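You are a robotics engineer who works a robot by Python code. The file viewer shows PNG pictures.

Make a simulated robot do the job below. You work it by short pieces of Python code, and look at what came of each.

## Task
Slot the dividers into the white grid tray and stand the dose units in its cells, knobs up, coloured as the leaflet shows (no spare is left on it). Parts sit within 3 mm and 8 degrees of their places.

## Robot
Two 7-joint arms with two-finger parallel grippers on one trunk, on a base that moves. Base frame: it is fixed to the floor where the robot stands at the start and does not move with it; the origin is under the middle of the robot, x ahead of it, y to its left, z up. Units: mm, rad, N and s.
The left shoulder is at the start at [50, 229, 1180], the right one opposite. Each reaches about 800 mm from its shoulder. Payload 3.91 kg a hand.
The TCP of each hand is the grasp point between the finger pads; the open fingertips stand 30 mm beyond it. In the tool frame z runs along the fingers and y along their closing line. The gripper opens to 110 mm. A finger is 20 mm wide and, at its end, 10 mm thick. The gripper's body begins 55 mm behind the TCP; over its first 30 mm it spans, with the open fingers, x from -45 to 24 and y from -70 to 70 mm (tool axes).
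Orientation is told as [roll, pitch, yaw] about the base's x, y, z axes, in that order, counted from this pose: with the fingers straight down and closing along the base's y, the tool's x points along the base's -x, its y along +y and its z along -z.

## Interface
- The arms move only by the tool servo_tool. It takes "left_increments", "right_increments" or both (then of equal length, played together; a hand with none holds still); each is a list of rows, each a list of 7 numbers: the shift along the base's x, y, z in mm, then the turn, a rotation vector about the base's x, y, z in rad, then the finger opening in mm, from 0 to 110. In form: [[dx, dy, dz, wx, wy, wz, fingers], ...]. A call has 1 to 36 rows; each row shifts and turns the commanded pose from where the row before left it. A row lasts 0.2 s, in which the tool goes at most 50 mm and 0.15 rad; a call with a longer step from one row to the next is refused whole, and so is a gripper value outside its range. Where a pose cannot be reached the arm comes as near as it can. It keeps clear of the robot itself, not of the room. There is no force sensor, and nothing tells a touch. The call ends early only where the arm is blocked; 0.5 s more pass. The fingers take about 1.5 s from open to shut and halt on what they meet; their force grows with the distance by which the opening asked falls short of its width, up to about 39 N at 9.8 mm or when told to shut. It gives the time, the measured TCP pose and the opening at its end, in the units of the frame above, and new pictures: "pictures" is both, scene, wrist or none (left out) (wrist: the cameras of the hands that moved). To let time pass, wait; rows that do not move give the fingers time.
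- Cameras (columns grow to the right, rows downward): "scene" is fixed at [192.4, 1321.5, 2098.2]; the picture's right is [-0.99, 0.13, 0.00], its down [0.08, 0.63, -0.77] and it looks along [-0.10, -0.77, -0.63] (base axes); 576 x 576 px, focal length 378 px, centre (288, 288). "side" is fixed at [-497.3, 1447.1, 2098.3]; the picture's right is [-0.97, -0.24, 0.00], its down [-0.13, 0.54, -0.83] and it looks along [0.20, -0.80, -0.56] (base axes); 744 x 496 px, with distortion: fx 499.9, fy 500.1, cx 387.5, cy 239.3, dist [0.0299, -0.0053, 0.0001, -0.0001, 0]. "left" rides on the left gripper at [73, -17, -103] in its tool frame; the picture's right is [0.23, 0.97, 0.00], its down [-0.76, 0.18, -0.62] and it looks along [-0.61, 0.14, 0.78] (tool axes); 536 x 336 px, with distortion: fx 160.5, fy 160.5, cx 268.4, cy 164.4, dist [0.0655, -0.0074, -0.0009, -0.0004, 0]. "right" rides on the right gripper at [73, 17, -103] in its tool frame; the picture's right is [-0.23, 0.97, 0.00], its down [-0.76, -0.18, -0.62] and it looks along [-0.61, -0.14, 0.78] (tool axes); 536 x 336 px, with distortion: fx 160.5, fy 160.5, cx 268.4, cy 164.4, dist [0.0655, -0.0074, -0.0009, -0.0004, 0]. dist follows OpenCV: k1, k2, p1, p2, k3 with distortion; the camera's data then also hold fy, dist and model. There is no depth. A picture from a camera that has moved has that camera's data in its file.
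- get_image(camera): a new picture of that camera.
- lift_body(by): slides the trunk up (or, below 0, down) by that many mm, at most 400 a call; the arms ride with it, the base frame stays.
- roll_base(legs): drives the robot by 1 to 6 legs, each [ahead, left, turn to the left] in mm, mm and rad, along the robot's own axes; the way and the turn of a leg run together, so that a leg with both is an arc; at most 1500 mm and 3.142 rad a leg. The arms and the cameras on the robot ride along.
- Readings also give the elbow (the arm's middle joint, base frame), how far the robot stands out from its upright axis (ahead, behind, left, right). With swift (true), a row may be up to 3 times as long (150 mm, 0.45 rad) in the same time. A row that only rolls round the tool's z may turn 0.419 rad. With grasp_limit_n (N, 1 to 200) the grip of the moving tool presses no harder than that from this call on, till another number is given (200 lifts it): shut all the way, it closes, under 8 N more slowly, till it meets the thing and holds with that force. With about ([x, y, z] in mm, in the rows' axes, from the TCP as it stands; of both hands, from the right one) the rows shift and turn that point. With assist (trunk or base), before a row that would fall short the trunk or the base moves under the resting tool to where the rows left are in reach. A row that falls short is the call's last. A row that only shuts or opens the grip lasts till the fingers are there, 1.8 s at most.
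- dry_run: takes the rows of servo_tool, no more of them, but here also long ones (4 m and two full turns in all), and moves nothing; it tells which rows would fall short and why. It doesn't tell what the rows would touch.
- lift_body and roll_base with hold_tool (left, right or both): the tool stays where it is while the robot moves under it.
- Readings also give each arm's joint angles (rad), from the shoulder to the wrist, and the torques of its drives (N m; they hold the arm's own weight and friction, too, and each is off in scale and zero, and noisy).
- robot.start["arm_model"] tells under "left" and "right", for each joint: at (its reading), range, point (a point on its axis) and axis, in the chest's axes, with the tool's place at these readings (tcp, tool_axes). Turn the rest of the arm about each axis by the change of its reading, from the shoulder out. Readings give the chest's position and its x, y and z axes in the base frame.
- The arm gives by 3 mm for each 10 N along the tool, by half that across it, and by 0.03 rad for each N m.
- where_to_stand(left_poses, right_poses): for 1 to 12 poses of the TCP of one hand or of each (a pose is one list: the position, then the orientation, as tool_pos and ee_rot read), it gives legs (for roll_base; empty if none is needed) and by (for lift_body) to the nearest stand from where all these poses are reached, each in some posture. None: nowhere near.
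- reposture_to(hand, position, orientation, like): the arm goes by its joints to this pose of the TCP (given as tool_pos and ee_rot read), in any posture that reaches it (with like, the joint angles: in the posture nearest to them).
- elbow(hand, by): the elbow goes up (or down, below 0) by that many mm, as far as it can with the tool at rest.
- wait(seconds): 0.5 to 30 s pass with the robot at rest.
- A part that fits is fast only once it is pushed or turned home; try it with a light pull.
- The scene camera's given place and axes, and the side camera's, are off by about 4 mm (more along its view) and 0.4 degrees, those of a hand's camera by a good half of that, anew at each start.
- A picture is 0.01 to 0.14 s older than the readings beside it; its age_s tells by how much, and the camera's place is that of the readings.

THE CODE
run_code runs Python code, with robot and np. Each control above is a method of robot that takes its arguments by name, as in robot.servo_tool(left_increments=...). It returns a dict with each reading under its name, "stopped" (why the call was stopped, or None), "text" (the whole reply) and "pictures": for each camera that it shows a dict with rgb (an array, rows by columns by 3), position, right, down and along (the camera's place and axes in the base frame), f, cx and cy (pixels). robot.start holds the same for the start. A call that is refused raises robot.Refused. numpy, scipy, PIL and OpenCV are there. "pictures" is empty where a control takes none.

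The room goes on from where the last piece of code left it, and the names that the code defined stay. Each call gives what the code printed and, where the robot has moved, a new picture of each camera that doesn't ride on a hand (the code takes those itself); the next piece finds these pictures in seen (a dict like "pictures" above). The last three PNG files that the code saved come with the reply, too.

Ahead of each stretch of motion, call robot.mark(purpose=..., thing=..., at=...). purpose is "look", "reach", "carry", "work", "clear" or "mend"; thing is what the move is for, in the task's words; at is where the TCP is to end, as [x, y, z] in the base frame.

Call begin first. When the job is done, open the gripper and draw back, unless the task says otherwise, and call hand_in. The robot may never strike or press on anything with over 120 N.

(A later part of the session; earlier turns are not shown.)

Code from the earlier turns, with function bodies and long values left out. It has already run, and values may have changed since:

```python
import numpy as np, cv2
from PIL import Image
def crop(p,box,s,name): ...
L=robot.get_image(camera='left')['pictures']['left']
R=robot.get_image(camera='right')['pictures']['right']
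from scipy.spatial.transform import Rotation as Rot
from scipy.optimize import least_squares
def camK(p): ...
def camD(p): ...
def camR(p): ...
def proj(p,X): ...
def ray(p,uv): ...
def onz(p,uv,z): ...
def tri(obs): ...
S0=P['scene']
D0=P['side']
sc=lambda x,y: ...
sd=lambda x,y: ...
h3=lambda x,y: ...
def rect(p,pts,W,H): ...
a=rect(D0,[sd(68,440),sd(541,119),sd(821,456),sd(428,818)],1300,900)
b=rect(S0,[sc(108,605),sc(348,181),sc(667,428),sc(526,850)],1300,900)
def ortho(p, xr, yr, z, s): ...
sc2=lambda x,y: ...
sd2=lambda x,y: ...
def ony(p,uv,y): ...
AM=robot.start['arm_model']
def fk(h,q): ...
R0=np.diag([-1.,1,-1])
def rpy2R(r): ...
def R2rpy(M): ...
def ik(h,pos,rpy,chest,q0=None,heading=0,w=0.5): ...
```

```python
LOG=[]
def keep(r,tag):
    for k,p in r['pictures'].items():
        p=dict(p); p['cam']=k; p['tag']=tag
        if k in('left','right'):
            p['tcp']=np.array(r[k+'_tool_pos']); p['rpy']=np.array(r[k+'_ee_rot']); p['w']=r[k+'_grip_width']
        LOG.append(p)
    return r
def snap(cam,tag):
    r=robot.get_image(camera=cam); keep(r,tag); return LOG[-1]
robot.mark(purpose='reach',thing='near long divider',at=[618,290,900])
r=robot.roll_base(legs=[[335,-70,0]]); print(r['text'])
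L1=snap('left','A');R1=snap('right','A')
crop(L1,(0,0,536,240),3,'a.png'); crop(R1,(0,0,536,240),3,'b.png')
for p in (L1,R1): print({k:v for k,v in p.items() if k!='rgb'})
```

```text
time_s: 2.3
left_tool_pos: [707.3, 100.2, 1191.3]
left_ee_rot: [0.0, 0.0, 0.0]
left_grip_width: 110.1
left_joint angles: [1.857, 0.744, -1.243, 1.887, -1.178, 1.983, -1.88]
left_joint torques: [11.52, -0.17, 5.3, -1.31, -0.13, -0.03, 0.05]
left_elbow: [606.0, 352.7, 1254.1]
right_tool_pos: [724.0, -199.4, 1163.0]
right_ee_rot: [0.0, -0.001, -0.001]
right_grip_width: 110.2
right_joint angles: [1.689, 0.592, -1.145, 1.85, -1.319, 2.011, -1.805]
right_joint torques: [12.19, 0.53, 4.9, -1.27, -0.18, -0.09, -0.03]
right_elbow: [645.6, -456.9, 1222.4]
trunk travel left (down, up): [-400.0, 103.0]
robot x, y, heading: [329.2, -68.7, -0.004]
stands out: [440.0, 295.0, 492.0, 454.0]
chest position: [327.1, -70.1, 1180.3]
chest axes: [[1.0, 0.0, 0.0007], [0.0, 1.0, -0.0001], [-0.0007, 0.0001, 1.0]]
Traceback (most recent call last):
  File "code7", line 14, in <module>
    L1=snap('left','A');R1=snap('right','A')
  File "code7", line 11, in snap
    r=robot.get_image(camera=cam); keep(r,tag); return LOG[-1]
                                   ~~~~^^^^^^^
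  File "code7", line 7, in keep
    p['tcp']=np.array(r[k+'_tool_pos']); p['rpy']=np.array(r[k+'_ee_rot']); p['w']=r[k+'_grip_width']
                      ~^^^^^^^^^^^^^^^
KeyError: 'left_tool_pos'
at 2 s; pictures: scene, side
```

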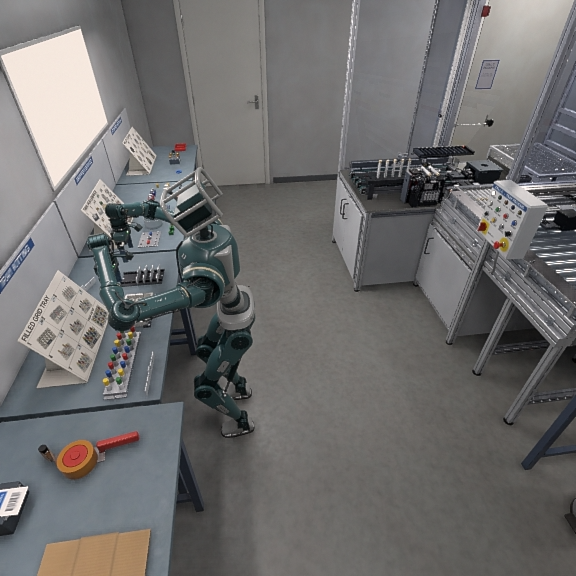

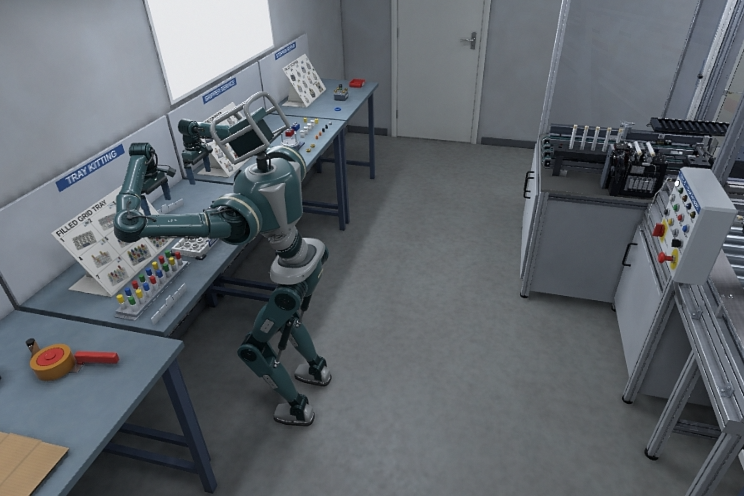

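```python
ST=r
def snap(cam,tag):
    q=robot.get_image(camera=cam); p=dict(q['pictures'][cam]); p['cam']=cam; p['tag']=tag
    if cam in('left','right'):
        p['tcp']=np.array(ST[cam+'_tool_pos']); p['rpy']=np.array(ST[cam+'_ee_rot']); p['w']=ST[cam+'_grip_width']
    LOG.append(p); return p
LOG.clear()
for c,p in (('left',L),('right',R)):
    p=dict(p);p['cam']=c;p['tag']='start';p['tcp']=np.array(robot.start[c+'_tool_pos']);p['rpy']=np.array(robot.start[c+'_ee_rot']);p['w']=110;LOG.append(p)
L0,Rr0=LOG
L1=snap('left','A');R1=snap('right','A')
crop(L1,(0,0,536,240),3,'a.png'); crop(R1,(0,0,536,240),3,'b.png')
np.set_printoptions(precision=4)
for p in LOG:
    M=rpy2R(p['rpy']); print(p['cam'],(p['position']-p['tcp'])@M,(camR(p)@M).ravel())
np.set_printoptions(precision=2)
```

```text
left [  73.5168  -16.7265 -105.    ] [ 0.2282  0.9736  0.0018 -0.7611  0.1796 -0.6233 -0.6071  0.1409  0.782 ]
right [  72.9135   15.727  -102.273 ] [-0.2271  0.9739  0.0004 -0.7631 -0.1778 -0.6213 -0.605  -0.1414  0.7836]
left [  73.2  -16.2 -103.8] [ 0.2281  0.9736  0.0013 -0.7619  0.1793 -0.6224 -0.6062  0.141   0.7827]
right [  74.1148   16.6258 -101.8742] [-0.2259  0.9741  0.0007 -0.7629 -0.1765 -0.6219 -0.6057 -0.1411  0.7831]
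at 2 s; pictures: a.png, b.png
```

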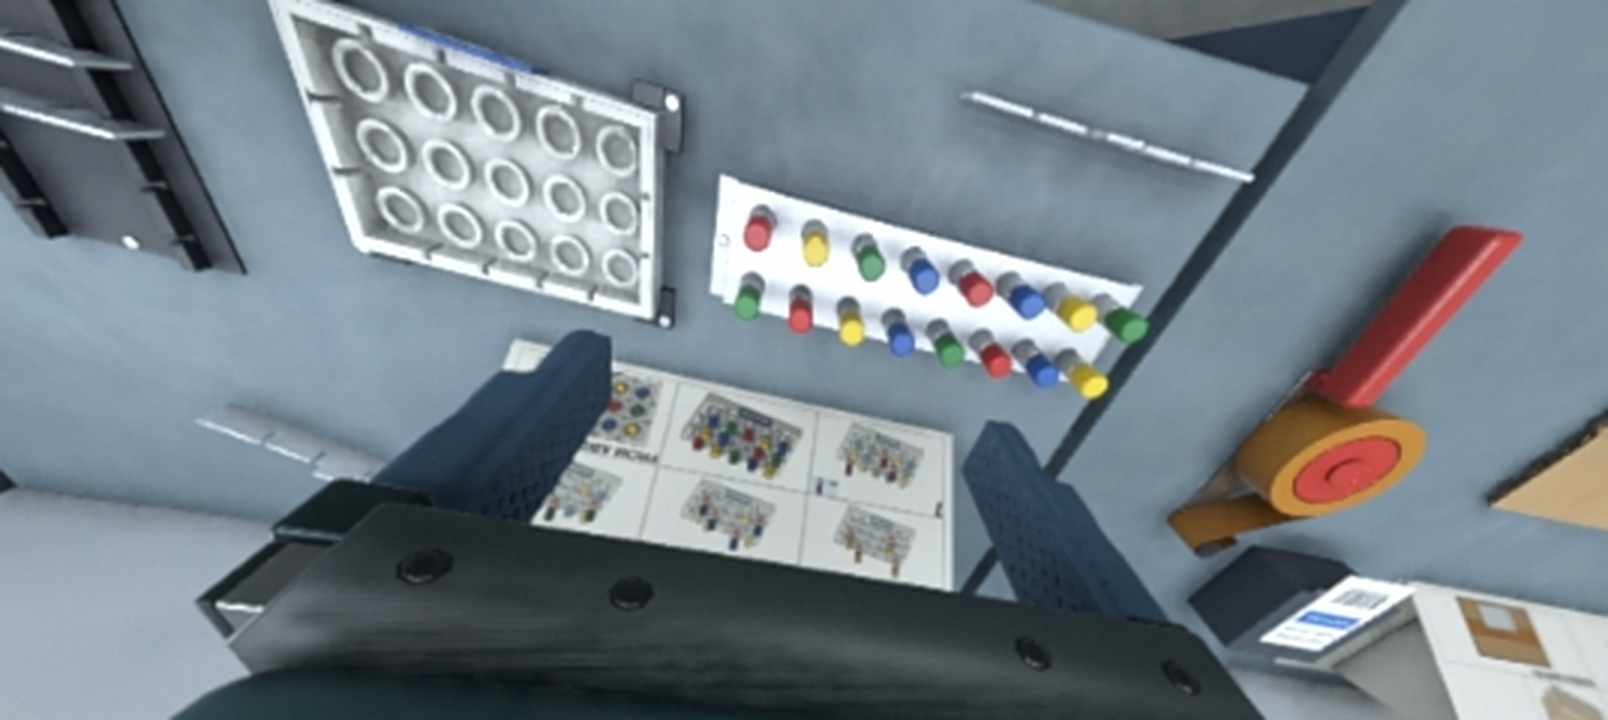

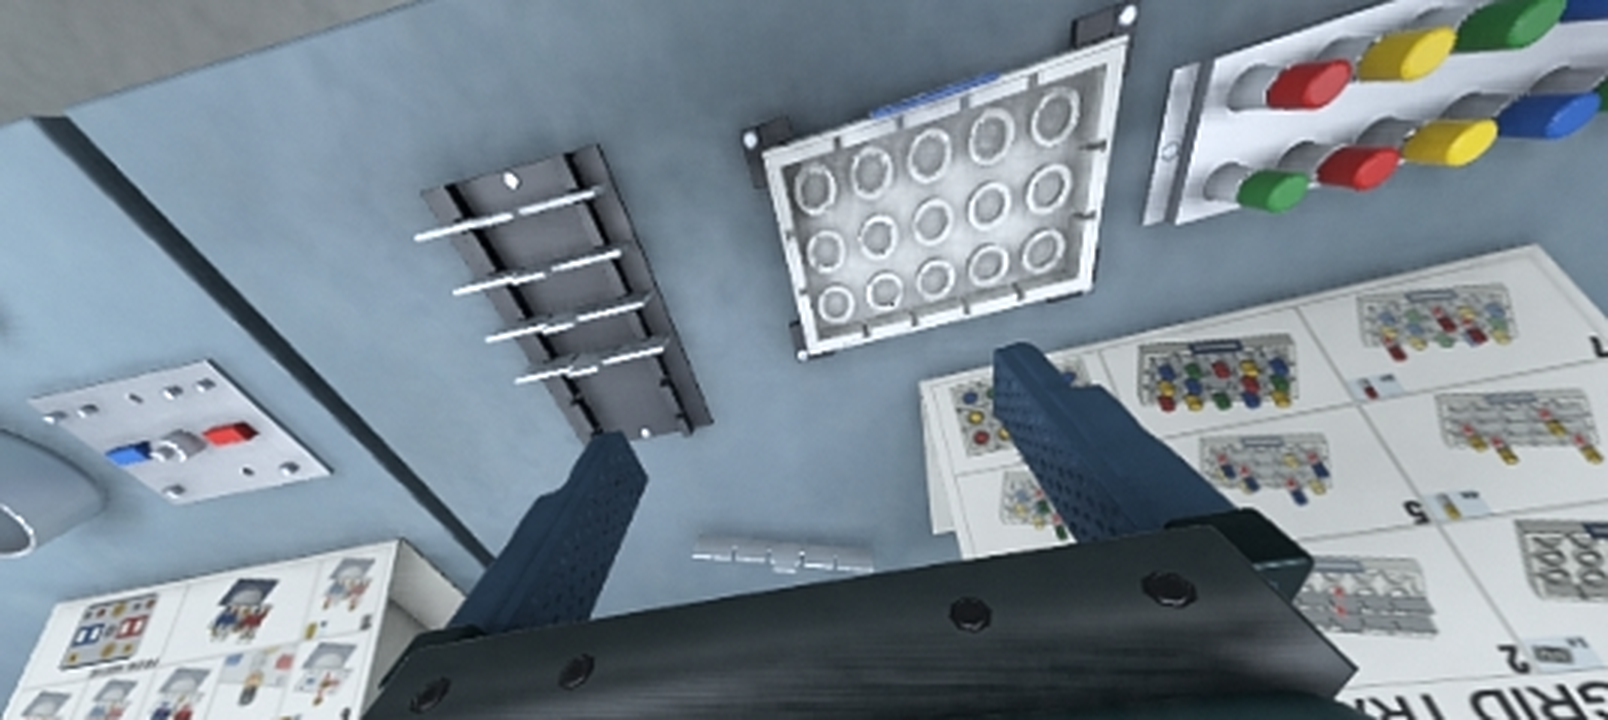

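```python
def cropg(p,box,s,name,step=10,pts=None,lines=None,gain=None):
    from PIL import ImageDraw
    rgb=p['rgb']
    if gain is not None: rgb=np.clip((rgb.astype(float)-gain[0])*255/(gain[1]-gain[0]),0,255).astype(np.uint8)
    im=Image.fromarray(rgb).crop(box); im=im.resize((int(im.width*s),int(im.height*s)),Image.BICUBIC)
    d=ImageDraw.Draw(im)
    if step:
        for x in range((box[0]//step+1)*step,box[2],step):
            d.line([((x-box[0])*s,0),((x-box[0])*s,8)],fill=(255,255,0)); d.text(((x-box[0])*s+2,8),str(x),fill=(255,255,0))
        for y in range((box[1]//step+1)*step,box[3],step):
            d.line([(0,(y-box[1])*s),(8,(y-box[1])*s)],fill=(255,255,0)); d.text((10,(y-box[1])*s-4),str(y),fill=(255,255,0))
    if pts is not None:
        for u,v in pts:
            x,y=(u-box[0])*s,(v-box[1])*s; d.ellipse([x-2,y-2,x+2,y+2],fill=(255,0,0))
    if lines is not None:
        for l in lines:
            d.line([((u-box[0])*s,(v-box[1])*s) for u,v in l],fill=(255,0,0),width=1)
    if name: im.save(name)
    return im
cropg(R1,(240,0,390,130),9,'a.png'); cropg(L1,(80,0,240,120),9,'b.png'); cropg(R1,(130,40,310,200),8,'c.png')
```

```text
at 2 s; pictures: a.png, b.png, c.png
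```

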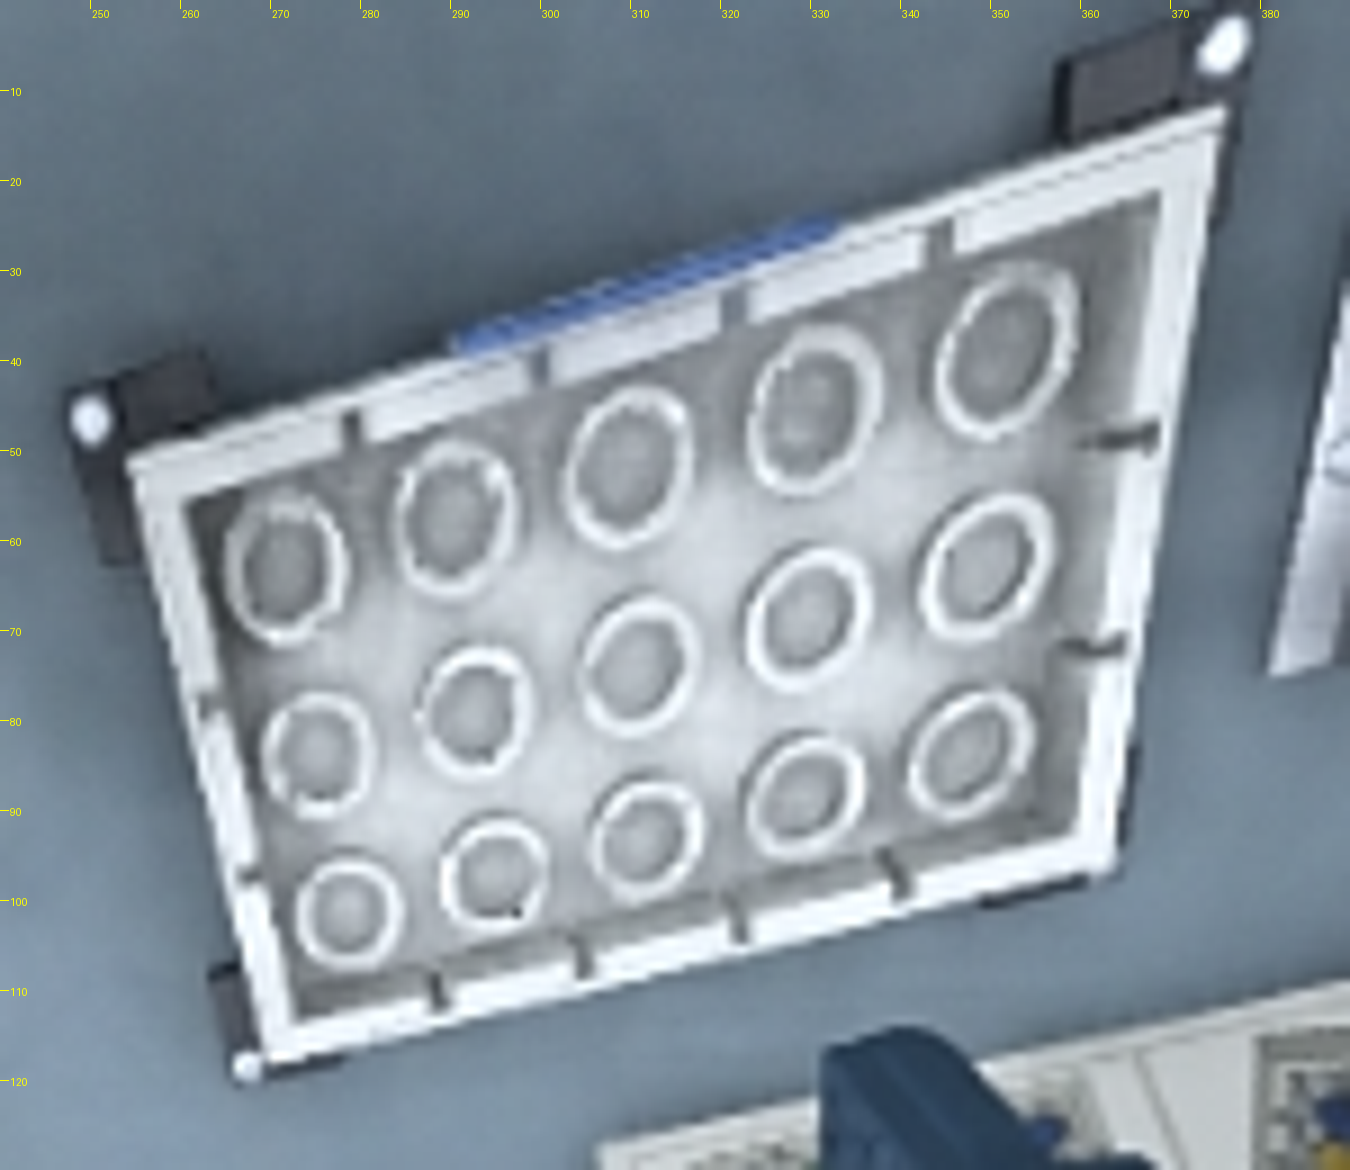

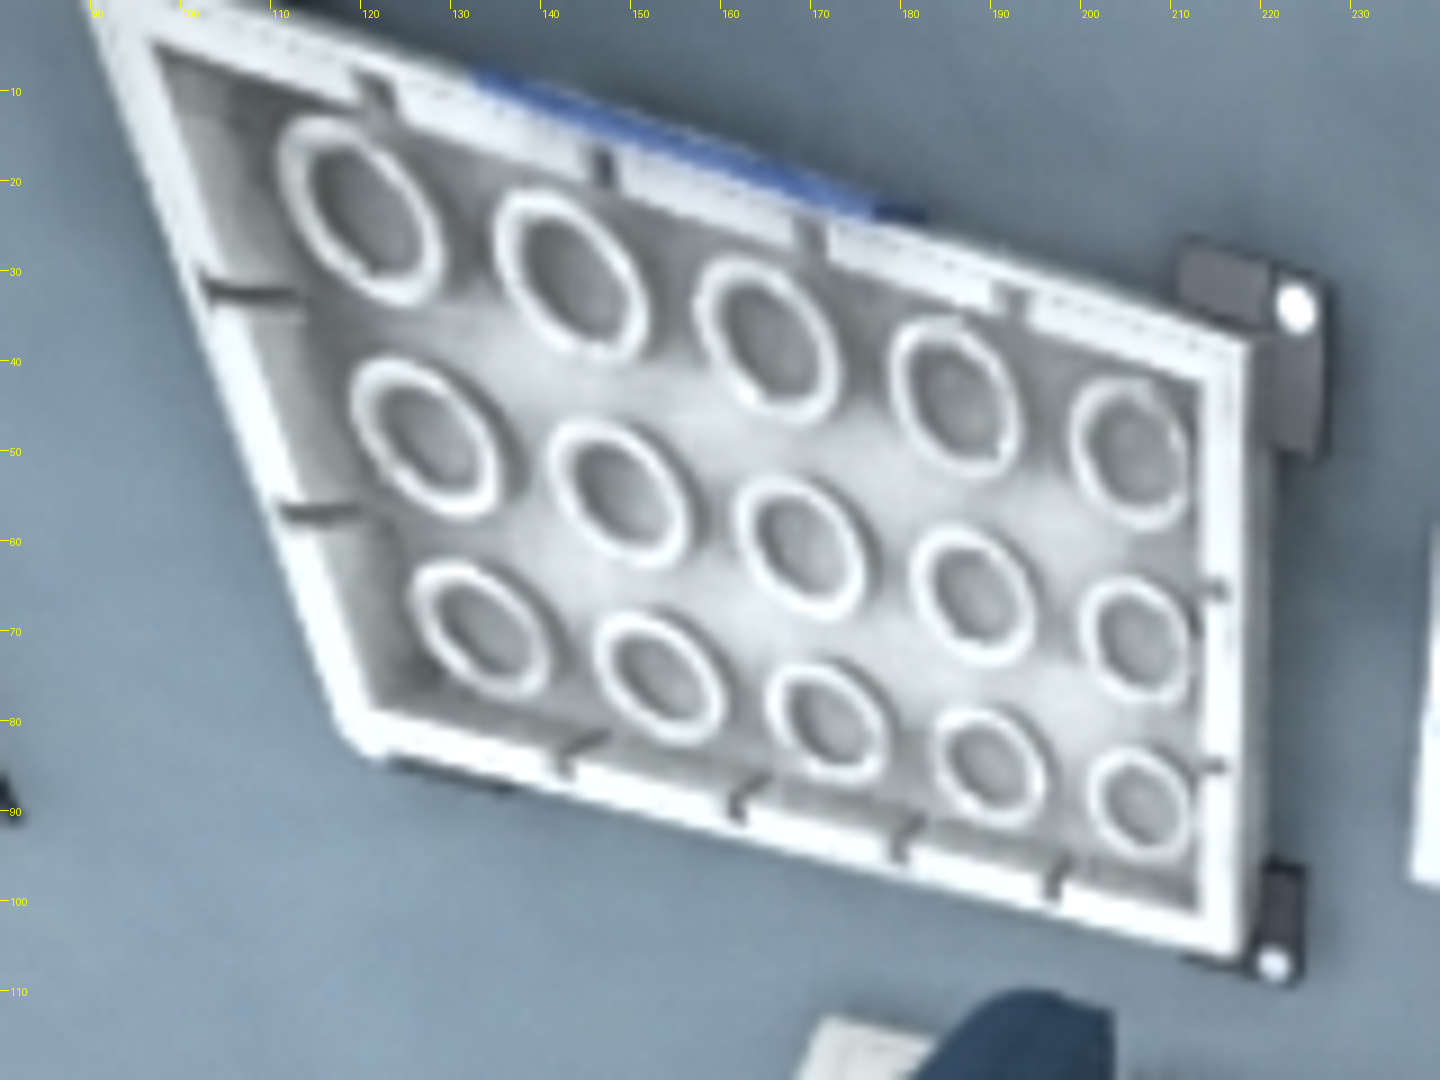

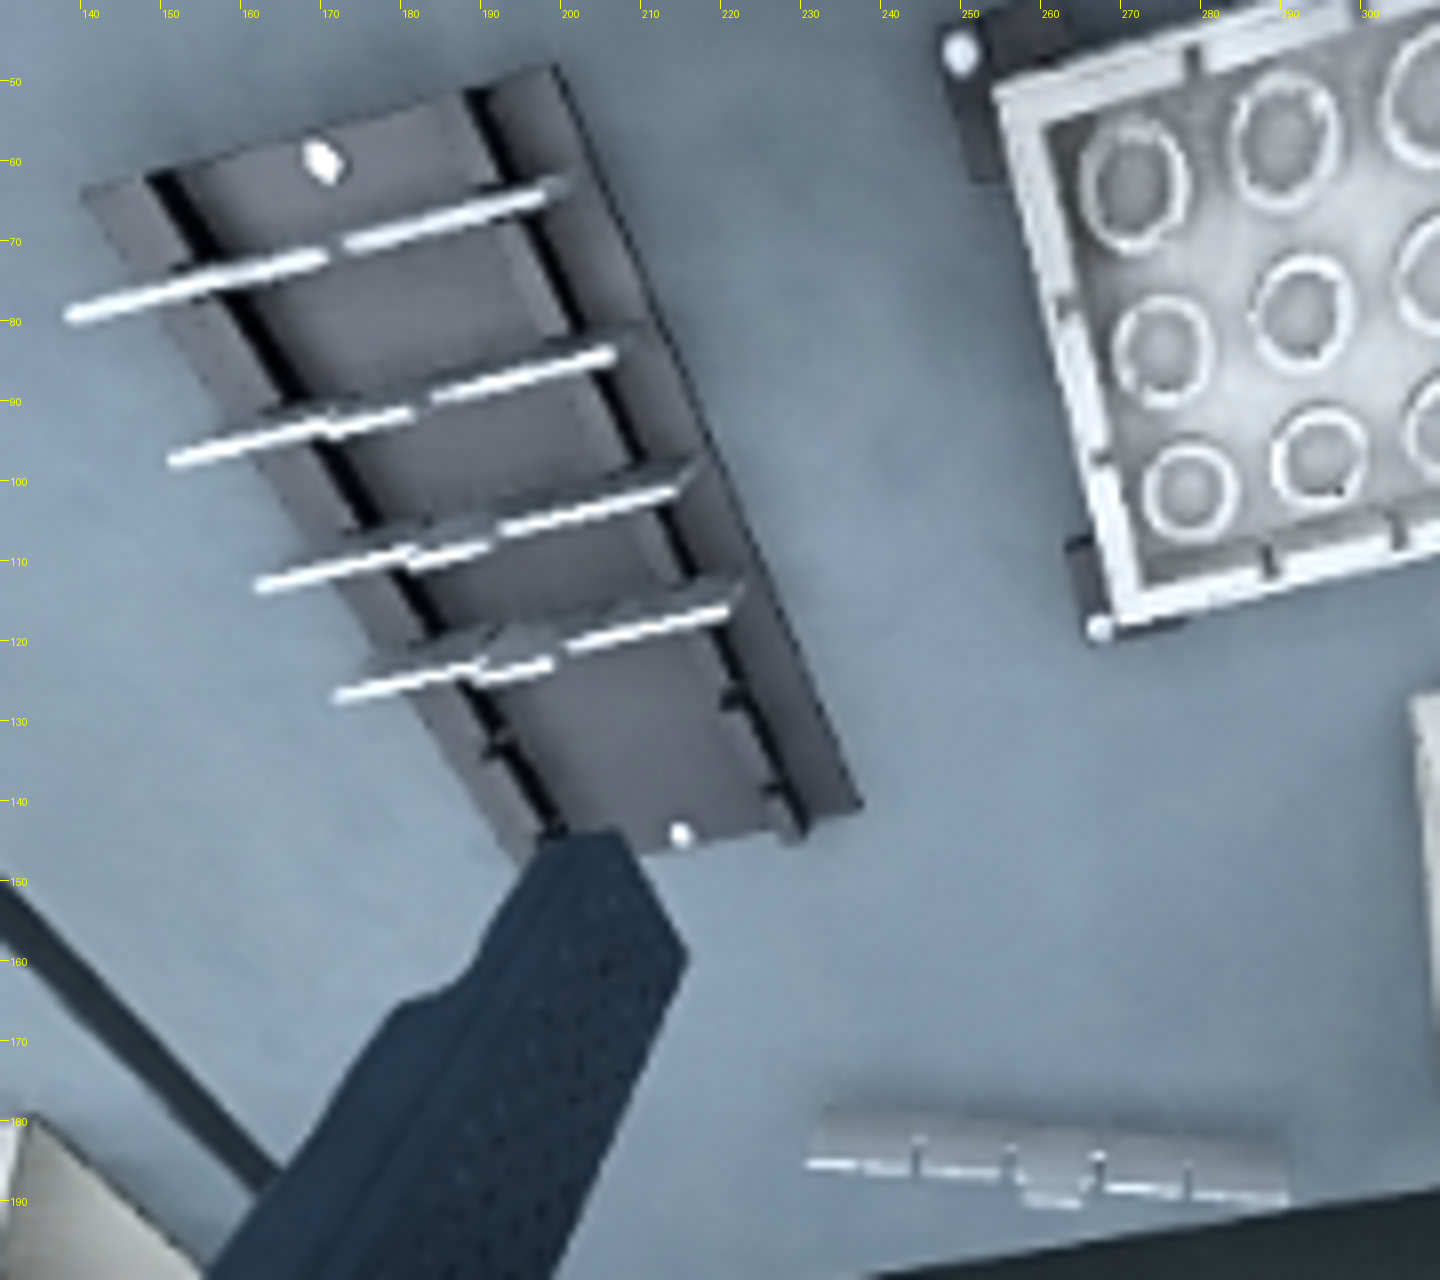

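```python
a9=lambda x,y:(x/9+240,y/9); b9=lambda x,y:(x/9+80,y/9); c8=lambda x,y:(x/8+130,y/8+40)
ringR=[[(286,570),(456,518),(629,467),(815,410),(1007,350)],[(320,755),(476,712),(641,667),(809,619),(986,567)],[(349,913),(495,876),(647,838),(806,796),(971,753)]]
ringL=[[(360,210),(571,275),(767,339),(956,396),(1131,454)],[(425,438),(619,493),(800,547),(973,595),(1137,640)],[(480,630),(659,678),(827,722),(989,766),(1139,802)]]
for i in range(3):
    for j in range(5): print(i,j,*tri([(R1,a9(*ringR[i][j])),(L1,b9(*ringL[i][j]))]))
for n,a,b in [('screw nl',(1222,45),(1296,308)),('in nl',(1160,190),(1200,381)),('in nr',(184,498),(152,42)),('in fr',(296,1020),(372,708)),('in fl',(1078,833),(1198,912)),('out fl',(1113,868),(1237,955)),('out nl',(1226,105),(1250,345)),('slot n1',(352,428),(375,95)),('slot n4',(940,243),(1012,303)),('slot f1',(438,998),(565,765)),('slot f4',(902,886),(1053,888)),('slot l1',(1143,435),(1214,590)),('slot l2',(1112,645),(1215,767))]:
    print(n,*tri([(R1,a9(*a)),(L1,b9(*b))]))
cropg(L1,(310,15,430,75),12,'a.png'); cropg(Rr0,(395,105,525,150),12,'b.png'); cropg(L0,(245,145,325,180),16,'c.png')
```

```text
0 0 [ 695.   -186.96  879.15] [array([-0.3, -1.3]), array([0.4, 1.5])]
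0 1 [ 694.56 -148.76  879.06] [array([-0.2, -1.3]), array([0.3, 1.4])]
0 2 [ 694.82 -111.54  878.62] [array([-0.1, -1.2]), array([0.2, 1.2])]
0 3 [694.64 -73.34 878.33] [array([-0. , -1.4]), array([0.1, 1.3])]
0 4 [694.99 -36.   878.41] [array([ 0. , -1.2]), array([0., 1.])]
1 0 [ 732.83 -186.78  879.59] [array([-0.2, -1. ]), array([0.2, 1.2])]
1 1 [ 732.73 -149.09  878.58] [array([-0.2, -1. ]), array([0.1, 1.1])]
1 2 [ 732.66 -111.02  879.53] [array([-0.1, -1. ]), array([0.1, 1. ])]
1 3 [732.61 -73.56 878.41] [array([-0.1, -1. ]), array([0., 1.])]
1 4 [732.44 -35.97 877.77] [array([-0., -1.]), array([-0. ,  0.9])]
2 0 [ 770.24 -186.68  879.59] [array([-0.2, -0.8]), array([0.1, 0.9])]
2 1 [ 770.38 -149.05  878.72] [array([-0.1, -0.8]), array([0.1, 0.9])]
2 2 [ 770.3  -111.34  878.71] [array([-0.1, -0.9]), array([0. , 0.9])]
2 3 [770.45 -73.35 878.22] [array([-0.1, -0.8]), array([-0. ,  0.7])]
2 4 [769.82 -36.11 878.93] [array([-0., -1.]), array([-0. ,  0.9])]
screw nl [660.43  -1.3  873.81] [array([ 0.1, -1.3]), array([-0. ,  1.1])]
in nl [676.54 -17.07 892.76] [array([ 0.1, -1.4]), array([0. , 1.2])]
in nr [ 676.7  -204.91  894.61] [array([-0.3, -1.1]), array([0.5, 1.4])]
in fr [ 788.65 -204.78  895.73] [array([-0.1, -0.6]), array([0.1, 0.7])]
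in fl [788.47 -16.93 895.31] [array([-0., -1.]), array([-0.1,  0.9])]
out fl [798.86  -7.19 893.37] [array([-0. , -1.3]), array([-0.1,  1.1])]
out nl [667.95  -7.09 891.19] [array([ 0.2, -1.5]), array([0. , 1.2])]
slot n1 [ 673.6  -168.68  893.84] [array([-0.2, -1.1]), array([0.4, 1.4])]
slot n4 [673.69 -55.18 891.99] [array([ 0. , -1.5]), array([0.1, 1.3])]
slot f1 [ 792.61 -168.05  891.5 ] [array([-0.1, -0.8]), array([0. , 0.8])]
slot f4 [792.32 -54.52 892.18] [array([-0. , -0.8]), array([-0. ,  0.7])]
slot l1 [714.   -13.93 893.2 ] [array([ 0.1, -1.1]), array([-0. ,  0.9])]
slot l2 [751.79 -13.63 892.24] [array([ 0. , -0.7]), array([-0. ,  0.6])]
at 2 s; pictures: a.png, b.png, c.png
```

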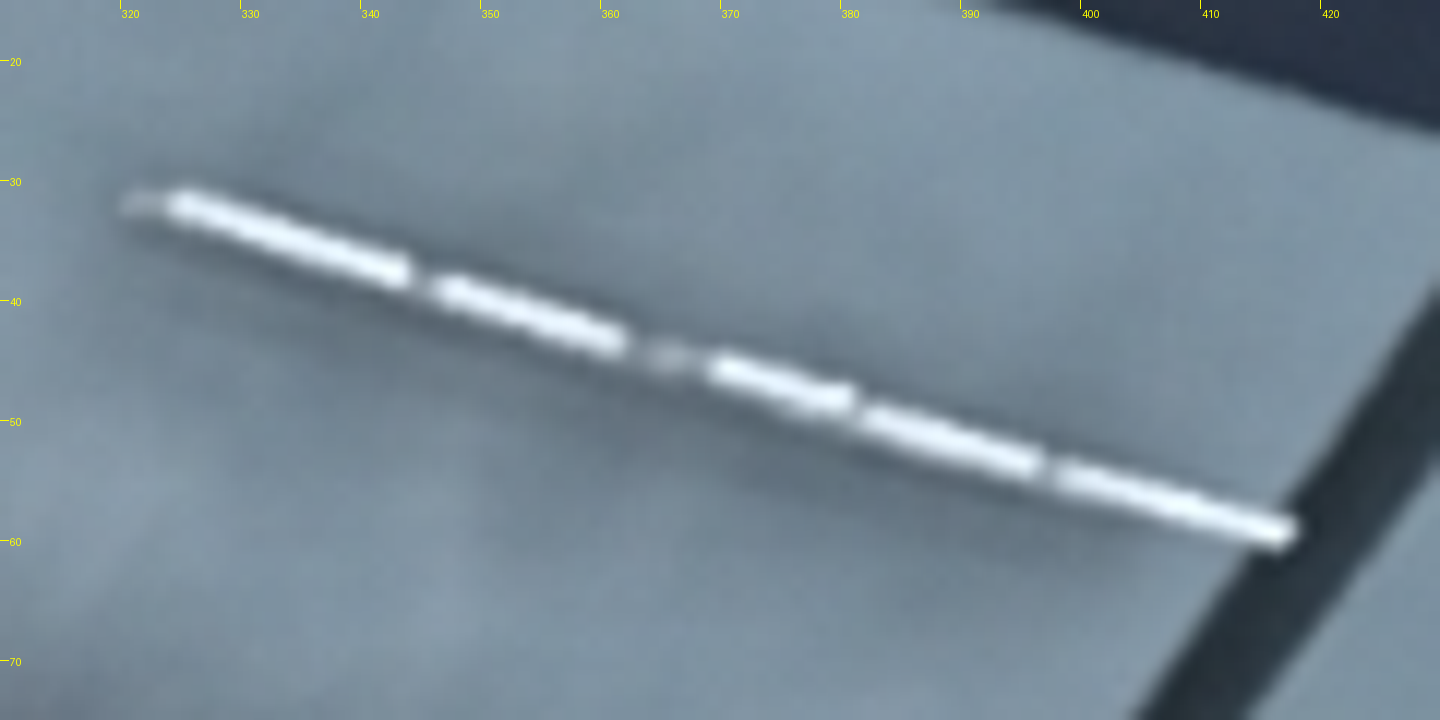

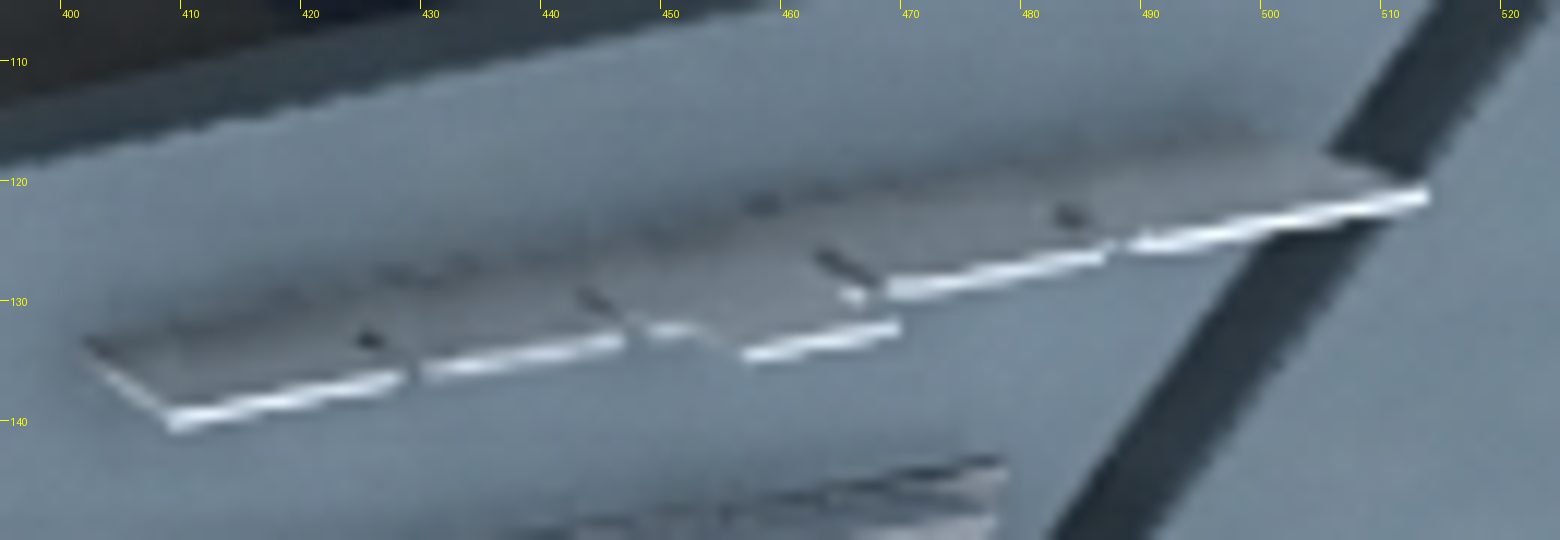

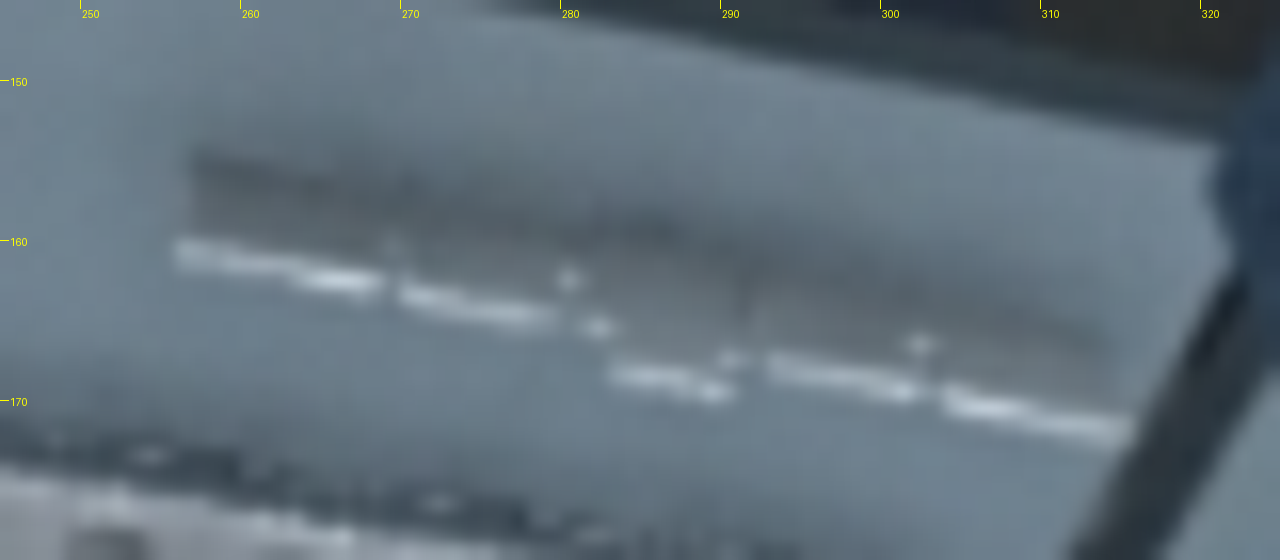

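```python
a12=lambda x,y:(x/12+310,y/12+15); b12=lambda x,y:(x/12+395,y/12+105); c16=lambda x,y:(x/16+245,y/16+145)
for n,a,b,c in [('top r',(168,202),(170,423),(178,253)),('top l',(1295,533),(1428,195),(1130,432)),('tab r',(710,366),(743,356),(610,373)),('tab l',(858,400),(900,327),(735,394)),('bot r',(122,203),(85,342),(192,158)),('s1',(424,280),(412,374),(392,288)),('s4',(1047,468),(1115,250),(935,398))]:
    print(n,*tri([(L1,a12(*a)),(Rr0,b12(*b)),(L0,c16(*c))]))
    print('   L only',*tri([(L1,a12(*a)),(L0,c16(*c))]))
cropg(L0,(0,105,105,190),12,'a.png'); cropg(L1,(0,0,135,170),8,'b.png'); cropg(L1,(230,50,390,140),9,'c.png')
```

```text
top r [612.93 185.09 895.08] [array([-0.3,  0.8]), array([ 0.8, -0.3]), array([-0.4, -0.2])]
   L only [612.02 185.54 896.54] [array([0.3, 0.2]), array([-0.2, -0.1])]
top l [614.34 386.03 894.37] [array([-1.1,  0.4]), array([ 1.5, -0.4]), array([-0.1, -0. ])]
   L only [613.39 385.88 896.  ] [array([-0.2, -0.1]), array([0.1, 0.1])]
tab r [613.77 273.27 906.46] [array([-0.5,  0.5]), array([ 0.9, -0.2]), array([-0.2, -0.2])]
   L only [613.08 273.29 907.95] [array([0.1, 0.1]), array([-0.1, -0. ])]
tab l [613.45 298.48 906.17] [array([-0.8,  0.8]), array([ 1.5, -0.4]), array([-0.3, -0.2])]
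   L only [612.36 298.58 908.05] [array([0.2, 0.1]), array([-0.1, -0.1])]
bot r [612.12 186.34 863.16] [array([0.2, 0.3]), array([0.2, 0.1]), array([-0.2, -0.3])]
   L only [611.96 186.35 864.18] [array([0.3, 0.2]), array([-0.2, -0.1])]
s1 [612.97 228.65 893.57] [array([-0.7,  0.7]), array([ 1. , -0.3]), array([-0.2, -0.1])]
   L only [611.97 228.98 895.29] [array([0.1, 0. ]), array([-0., -0.])]
s4 [614.82 342.58 893.01] [array([-0.5,  0.9]), array([ 1.7, -0.4]), array([-0.5, -0.4])]
   L only [613.63 342.49 895.2 ] [array([0.6, 0.3]), array([-0.3, -0.2])]
at 2 s; pictures: a.png, b.png, c.png
```

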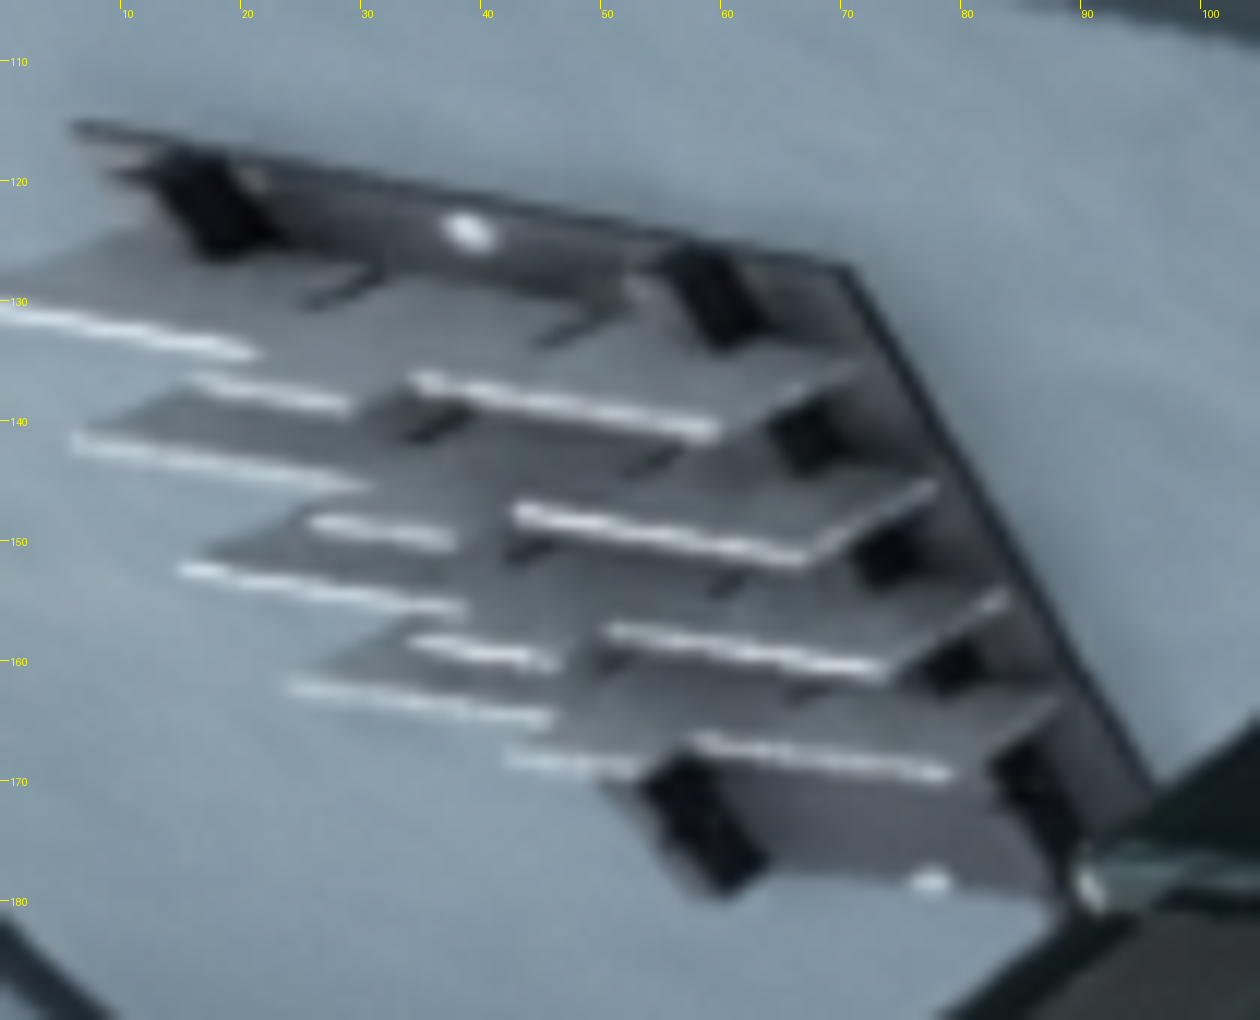

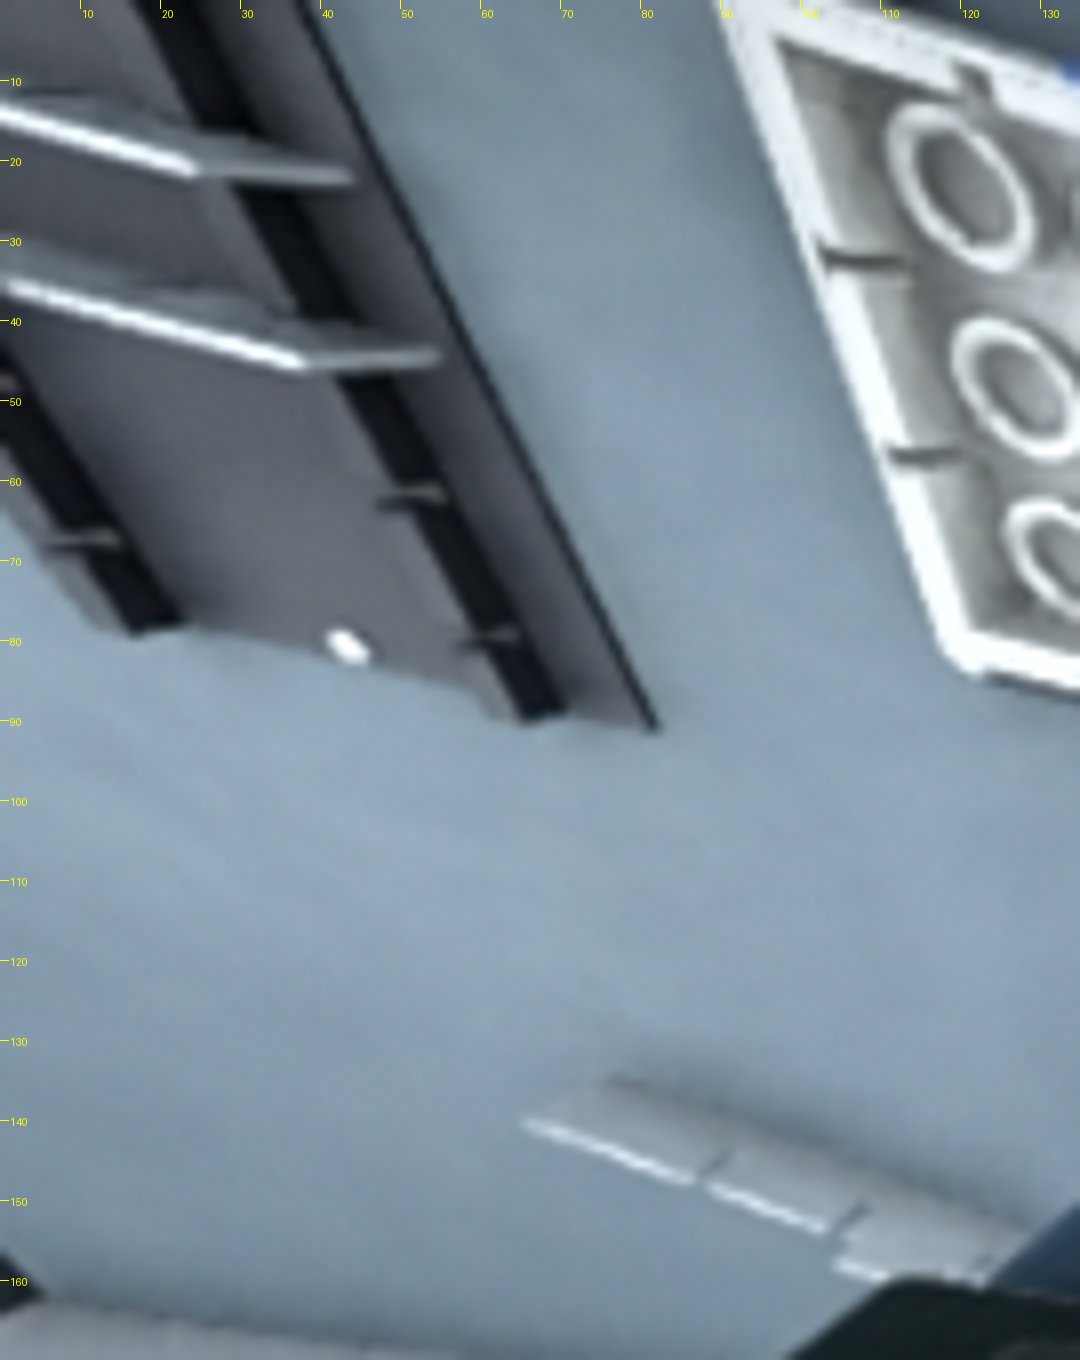

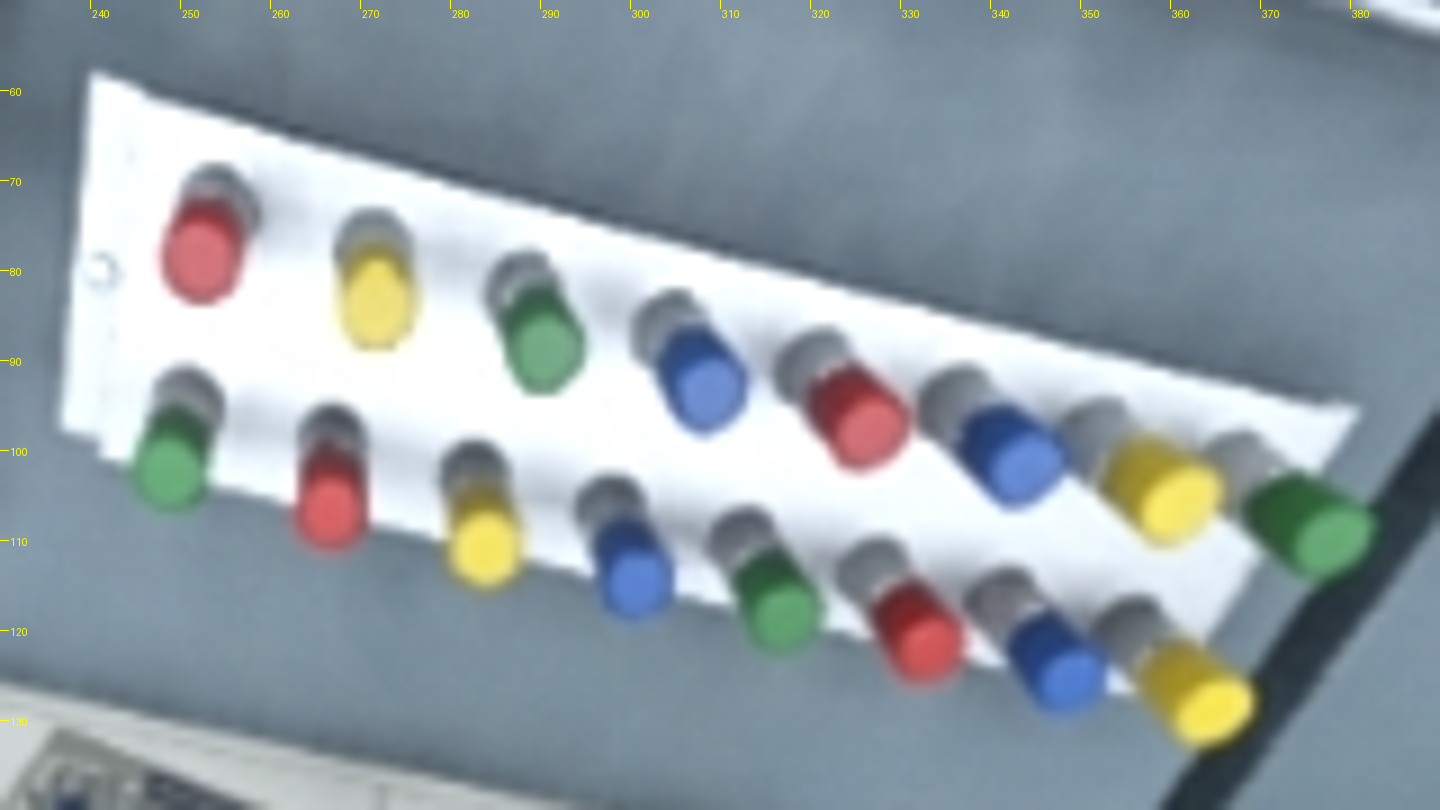

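```python
c9=lambda x,y:(x/9+230,y/9+50)
print('knob green',tri([(L1,c9(1328,539)),(Rr0,h3(1462,497))]),'red',tri([(L1,c9(202,262)),(R1,h3(1322,84))]),tri([(L1,c9(170,475)),(R1,h3(1283,192))]))
CMD={h:[np.array(ST[h+'_tool_pos'],float),rpy2R(ST[h+'_ee_rot']),110.] for h in('left','right')}
from scipy.spatial.transform import Slerp
def plan(h,wps,vmax=42.,wmax=0.135,acc=22.,blend=25.,vend=None):
    """wps: list of dict(p, rpy, g, v, b). rounded polyline, ramped speed. returns absolute samples"""
    p0,M0,g0=CMD[h]; Pp=[p0];Ms=[M0];G=[g0];V=[];B=[0]
    for w in wps:
        Pp.append(np.array(w.get('p',Pp[-1]),float)); Ms.append(rpy2R(w['rpy']) if 'rpy' in w else Ms[-1]); G.append(w.get('g',G[-1])); V.append(w.get('v',vmax)); B.append(w.get('b',blend))
    Q=np.array([np.r_[p,Rot.from_matrix(M@M0.T).as_rotvec()*(vmax/wmax),g*0.0] for p,M,g in zip(Pp,Ms,G)]); Q[:,6]=G
    def ln(d): return np.maximum(np.linalg.norm(d[...,:3],axis=-1),np.linalg.norm(d[...,3:6],axis=-1))
    Ls=np.maximum(ln(np.diff(Q,axis=0)),1e-3); pts=[Q[0]];vl=[V[0]]
    for i in range(len(Ls)):
        a=0 if i==0 else min(B[i],Ls[i]/2,Ls[i-1]/2); b=0 if i==len(Ls)-1 else min(B[i+1],Ls[i]/2,Ls[i+1]/2)
        d=(Q[i+1]-Q[i])/Ls[i]
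        for t in np.linspace(a,Ls[i]-b,60)[1:]: pts.append(Q[i]+d*t); vl.append(V[i])
        if b>0:
            A=Q[i+1]-d*b; C=Q[i+1]+(Q[i+2]-Q[i+1])/Ls[i+1]*b
            for t in np.linspace(0,1,30)[1:]: pts.append((1-t)**2*A+2*t*(1-t)*Q[i+1]+t*t*C); vl.append(V[i]*(1-t)+V[i+1]*t)
    pts=np.array(pts); ds=np.maximum(ln(np.diff(pts,axis=0)),1e-6); v=np.array(vl,float); v[0]=min(v[0],4);v[-1]=min(v[-1],3)
    for i in range(1,len(v)): v[i]=min(v[i],np.sqrt(v[i-1]**2+2*acc*ds[i-1]))
    for i in range(len(v)-2,-1,-1): v[i]=min(v[i],np.sqrt(v[i+1]**2+2*acc*0.7*ds[i]))
    t=np.r_[0,np.cumsum(ds/((v[1:]+v[:-1])/2))]
    return t,pts,M0,vmax/wmax
def rows_of(h,pl,n=None):
    t,pts,M0,k=pl; n=n or max(1,int(np.ceil(t[-1])))
    ts=np.linspace(0,t[-1],n+1); S=np.array([np.interp(ts,t,pts[:,j]) for j in range(7)]).T
    Rs=[Rot.from_rotvec(s[3:6]/k) for s in S]
    return [list(map(float,np.r_[S[i+1,:3]-S[i,:3],(Rs[i+1]*Rs[i].inv()).as_rotvec(),np.clip(S[i+1,6],0,110)])) for i in range(n)]
def mk(left=None,right=None,**kw):
    out={}
    for h,w in(('left',left),('right',right)):
        if w: out[h]=plan(h,w,**kw)
    n=max(int(np.ceil(p[0][-1])) for p in out.values())
    return {h+'_increments':rows_of(h,p,max(n,1)) for h,p in out.items()}
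HIST=[]
def run(rows,quiet=False,**kw):
    global ST
    r=robot.servo_tool(**rows,**kw); ST=r
    for h in('left','right'):
        if h+'_increments' in rows:
            for row in rows[h+'_increments']:
                CMD[h][0]=CMD[h][0]+np.array(row[:3]); CMD[h][1]=Rot.from_rotvec(row[3:6]).as_matrix()@CMD[h][1]; CMD[h][2]=row[6]
            e=np.array(r[h+'_tool_pos'])-CMD[h][0]; er=Rot.from_matrix(rpy2R(r[h+'_ee_rot'])@CMD[h][1].T).as_rotvec()
            HIST.append((h,CMD[h][0].copy(),R2rpy(CMD[h][1]),e,er,r[h+'_grip_width']))
            if not quiet: print(h,'t',r['time_s'],'n',len(rows[h+'_increments']),'tcp',r[h+'_tool_pos'],r[h+'_ee_rot'],'err',e,er*1000,'w',r[h+'_grip_width'],'q',r[h+'_joint angles'],'elb',r[h+'_elbow'],'chest',r['chest position'])
    if r['stopped']: print('STOPPED',r['stopped'],r['text'])
    return r
def go(left=None,right=None,pk={},**kw): return run(mk(left,right,**pk),**kw)
def grip(h,g,n=1,**kw): return run({h+'_increments':[[0,0,0,0,0,0,g]]*n},**kw)
rows=mk(left=[dict(p=[613,286,975],rpy=[0,0,np.pi/2-0.007],g=22)],right=[dict(p=[765,-335,1040],rpy=[0,0,0.0],g=110)])
print(len(rows['left_increments'])); print(np.array(rows['left_increments'])); print(robot.dry_run(**rows)['text'])
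rows2=mk(left=[dict(p=[613,286,975],rpy=[0,0,np.pi/2-0.007],g=22),dict(p=[613,286,912]),dict(p=[613,286,990]),dict(p=[650,0,1000]),dict(p=[714,-111,970]),dict(p=[714,-111,915])])
print(len(rows2['left_increments']),robot.dry_run(**rows2)['text'])
```

```text
knob green (array([710.35, 352.59, 928.72]), [array([ 0.2, -0. ]), array([-0.2,  0. ])]) red (array([710.65,  68.49, 932.41]), [array([-0.1,  0.4]), array([ 0.1, -0.7])]) (array([757.08,  68.31, 932.55]), [array([-0. ,  0.2]), array([ 0. , -0.3])])
14
[[ -2.8    5.51  -6.41   0.     0.     0.05 107.39]
 [ -6.58  12.97 -15.09   0.     0.     0.11 101.25]
 [ -7.88  15.52 -18.06   0.     0.     0.13  93.9 ]
 [ -7.88  15.52 -18.06   0.     0.     0.13  86.55]
 [ -7.88  15.52 -18.06   0.     0.     0.13  79.2 ]
 [ -7.88  15.52 -18.06   0.     0.     0.13  71.85]
 [ -7.88  15.52 -18.06   0.     0.     0.13  64.51]
 [ -7.88  15.52 -18.06   0.     0.     0.13  57.16]
 [ -7.88  15.52 -18.06   0.     0.     0.13  49.81]
 [ -7.88  15.52 -18.06   0.     0.     0.13  42.46]
 [ -7.88  15.52 -18.06   0.     0.     0.13  35.11]
 [ -7.32  14.43 -16.8    0.     0.     0.12  28.28]
 [ -4.72   9.29 -10.82   0.     0.     0.08  23.88]
 [ -2.01   3.96  -4.61   0.     0.     0.03  22.  ]]
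every row is in reach
28 left hand would fall short: row 26 (row 26: the arm would meet the other arm; short by 30.0 mm and 0.0 rad; the last pose is in reach with the trunk moved by 50.0 mm; with assist the robot looks for a place from which the rows are in reach)
at 2 s; pictures: scene, side
```

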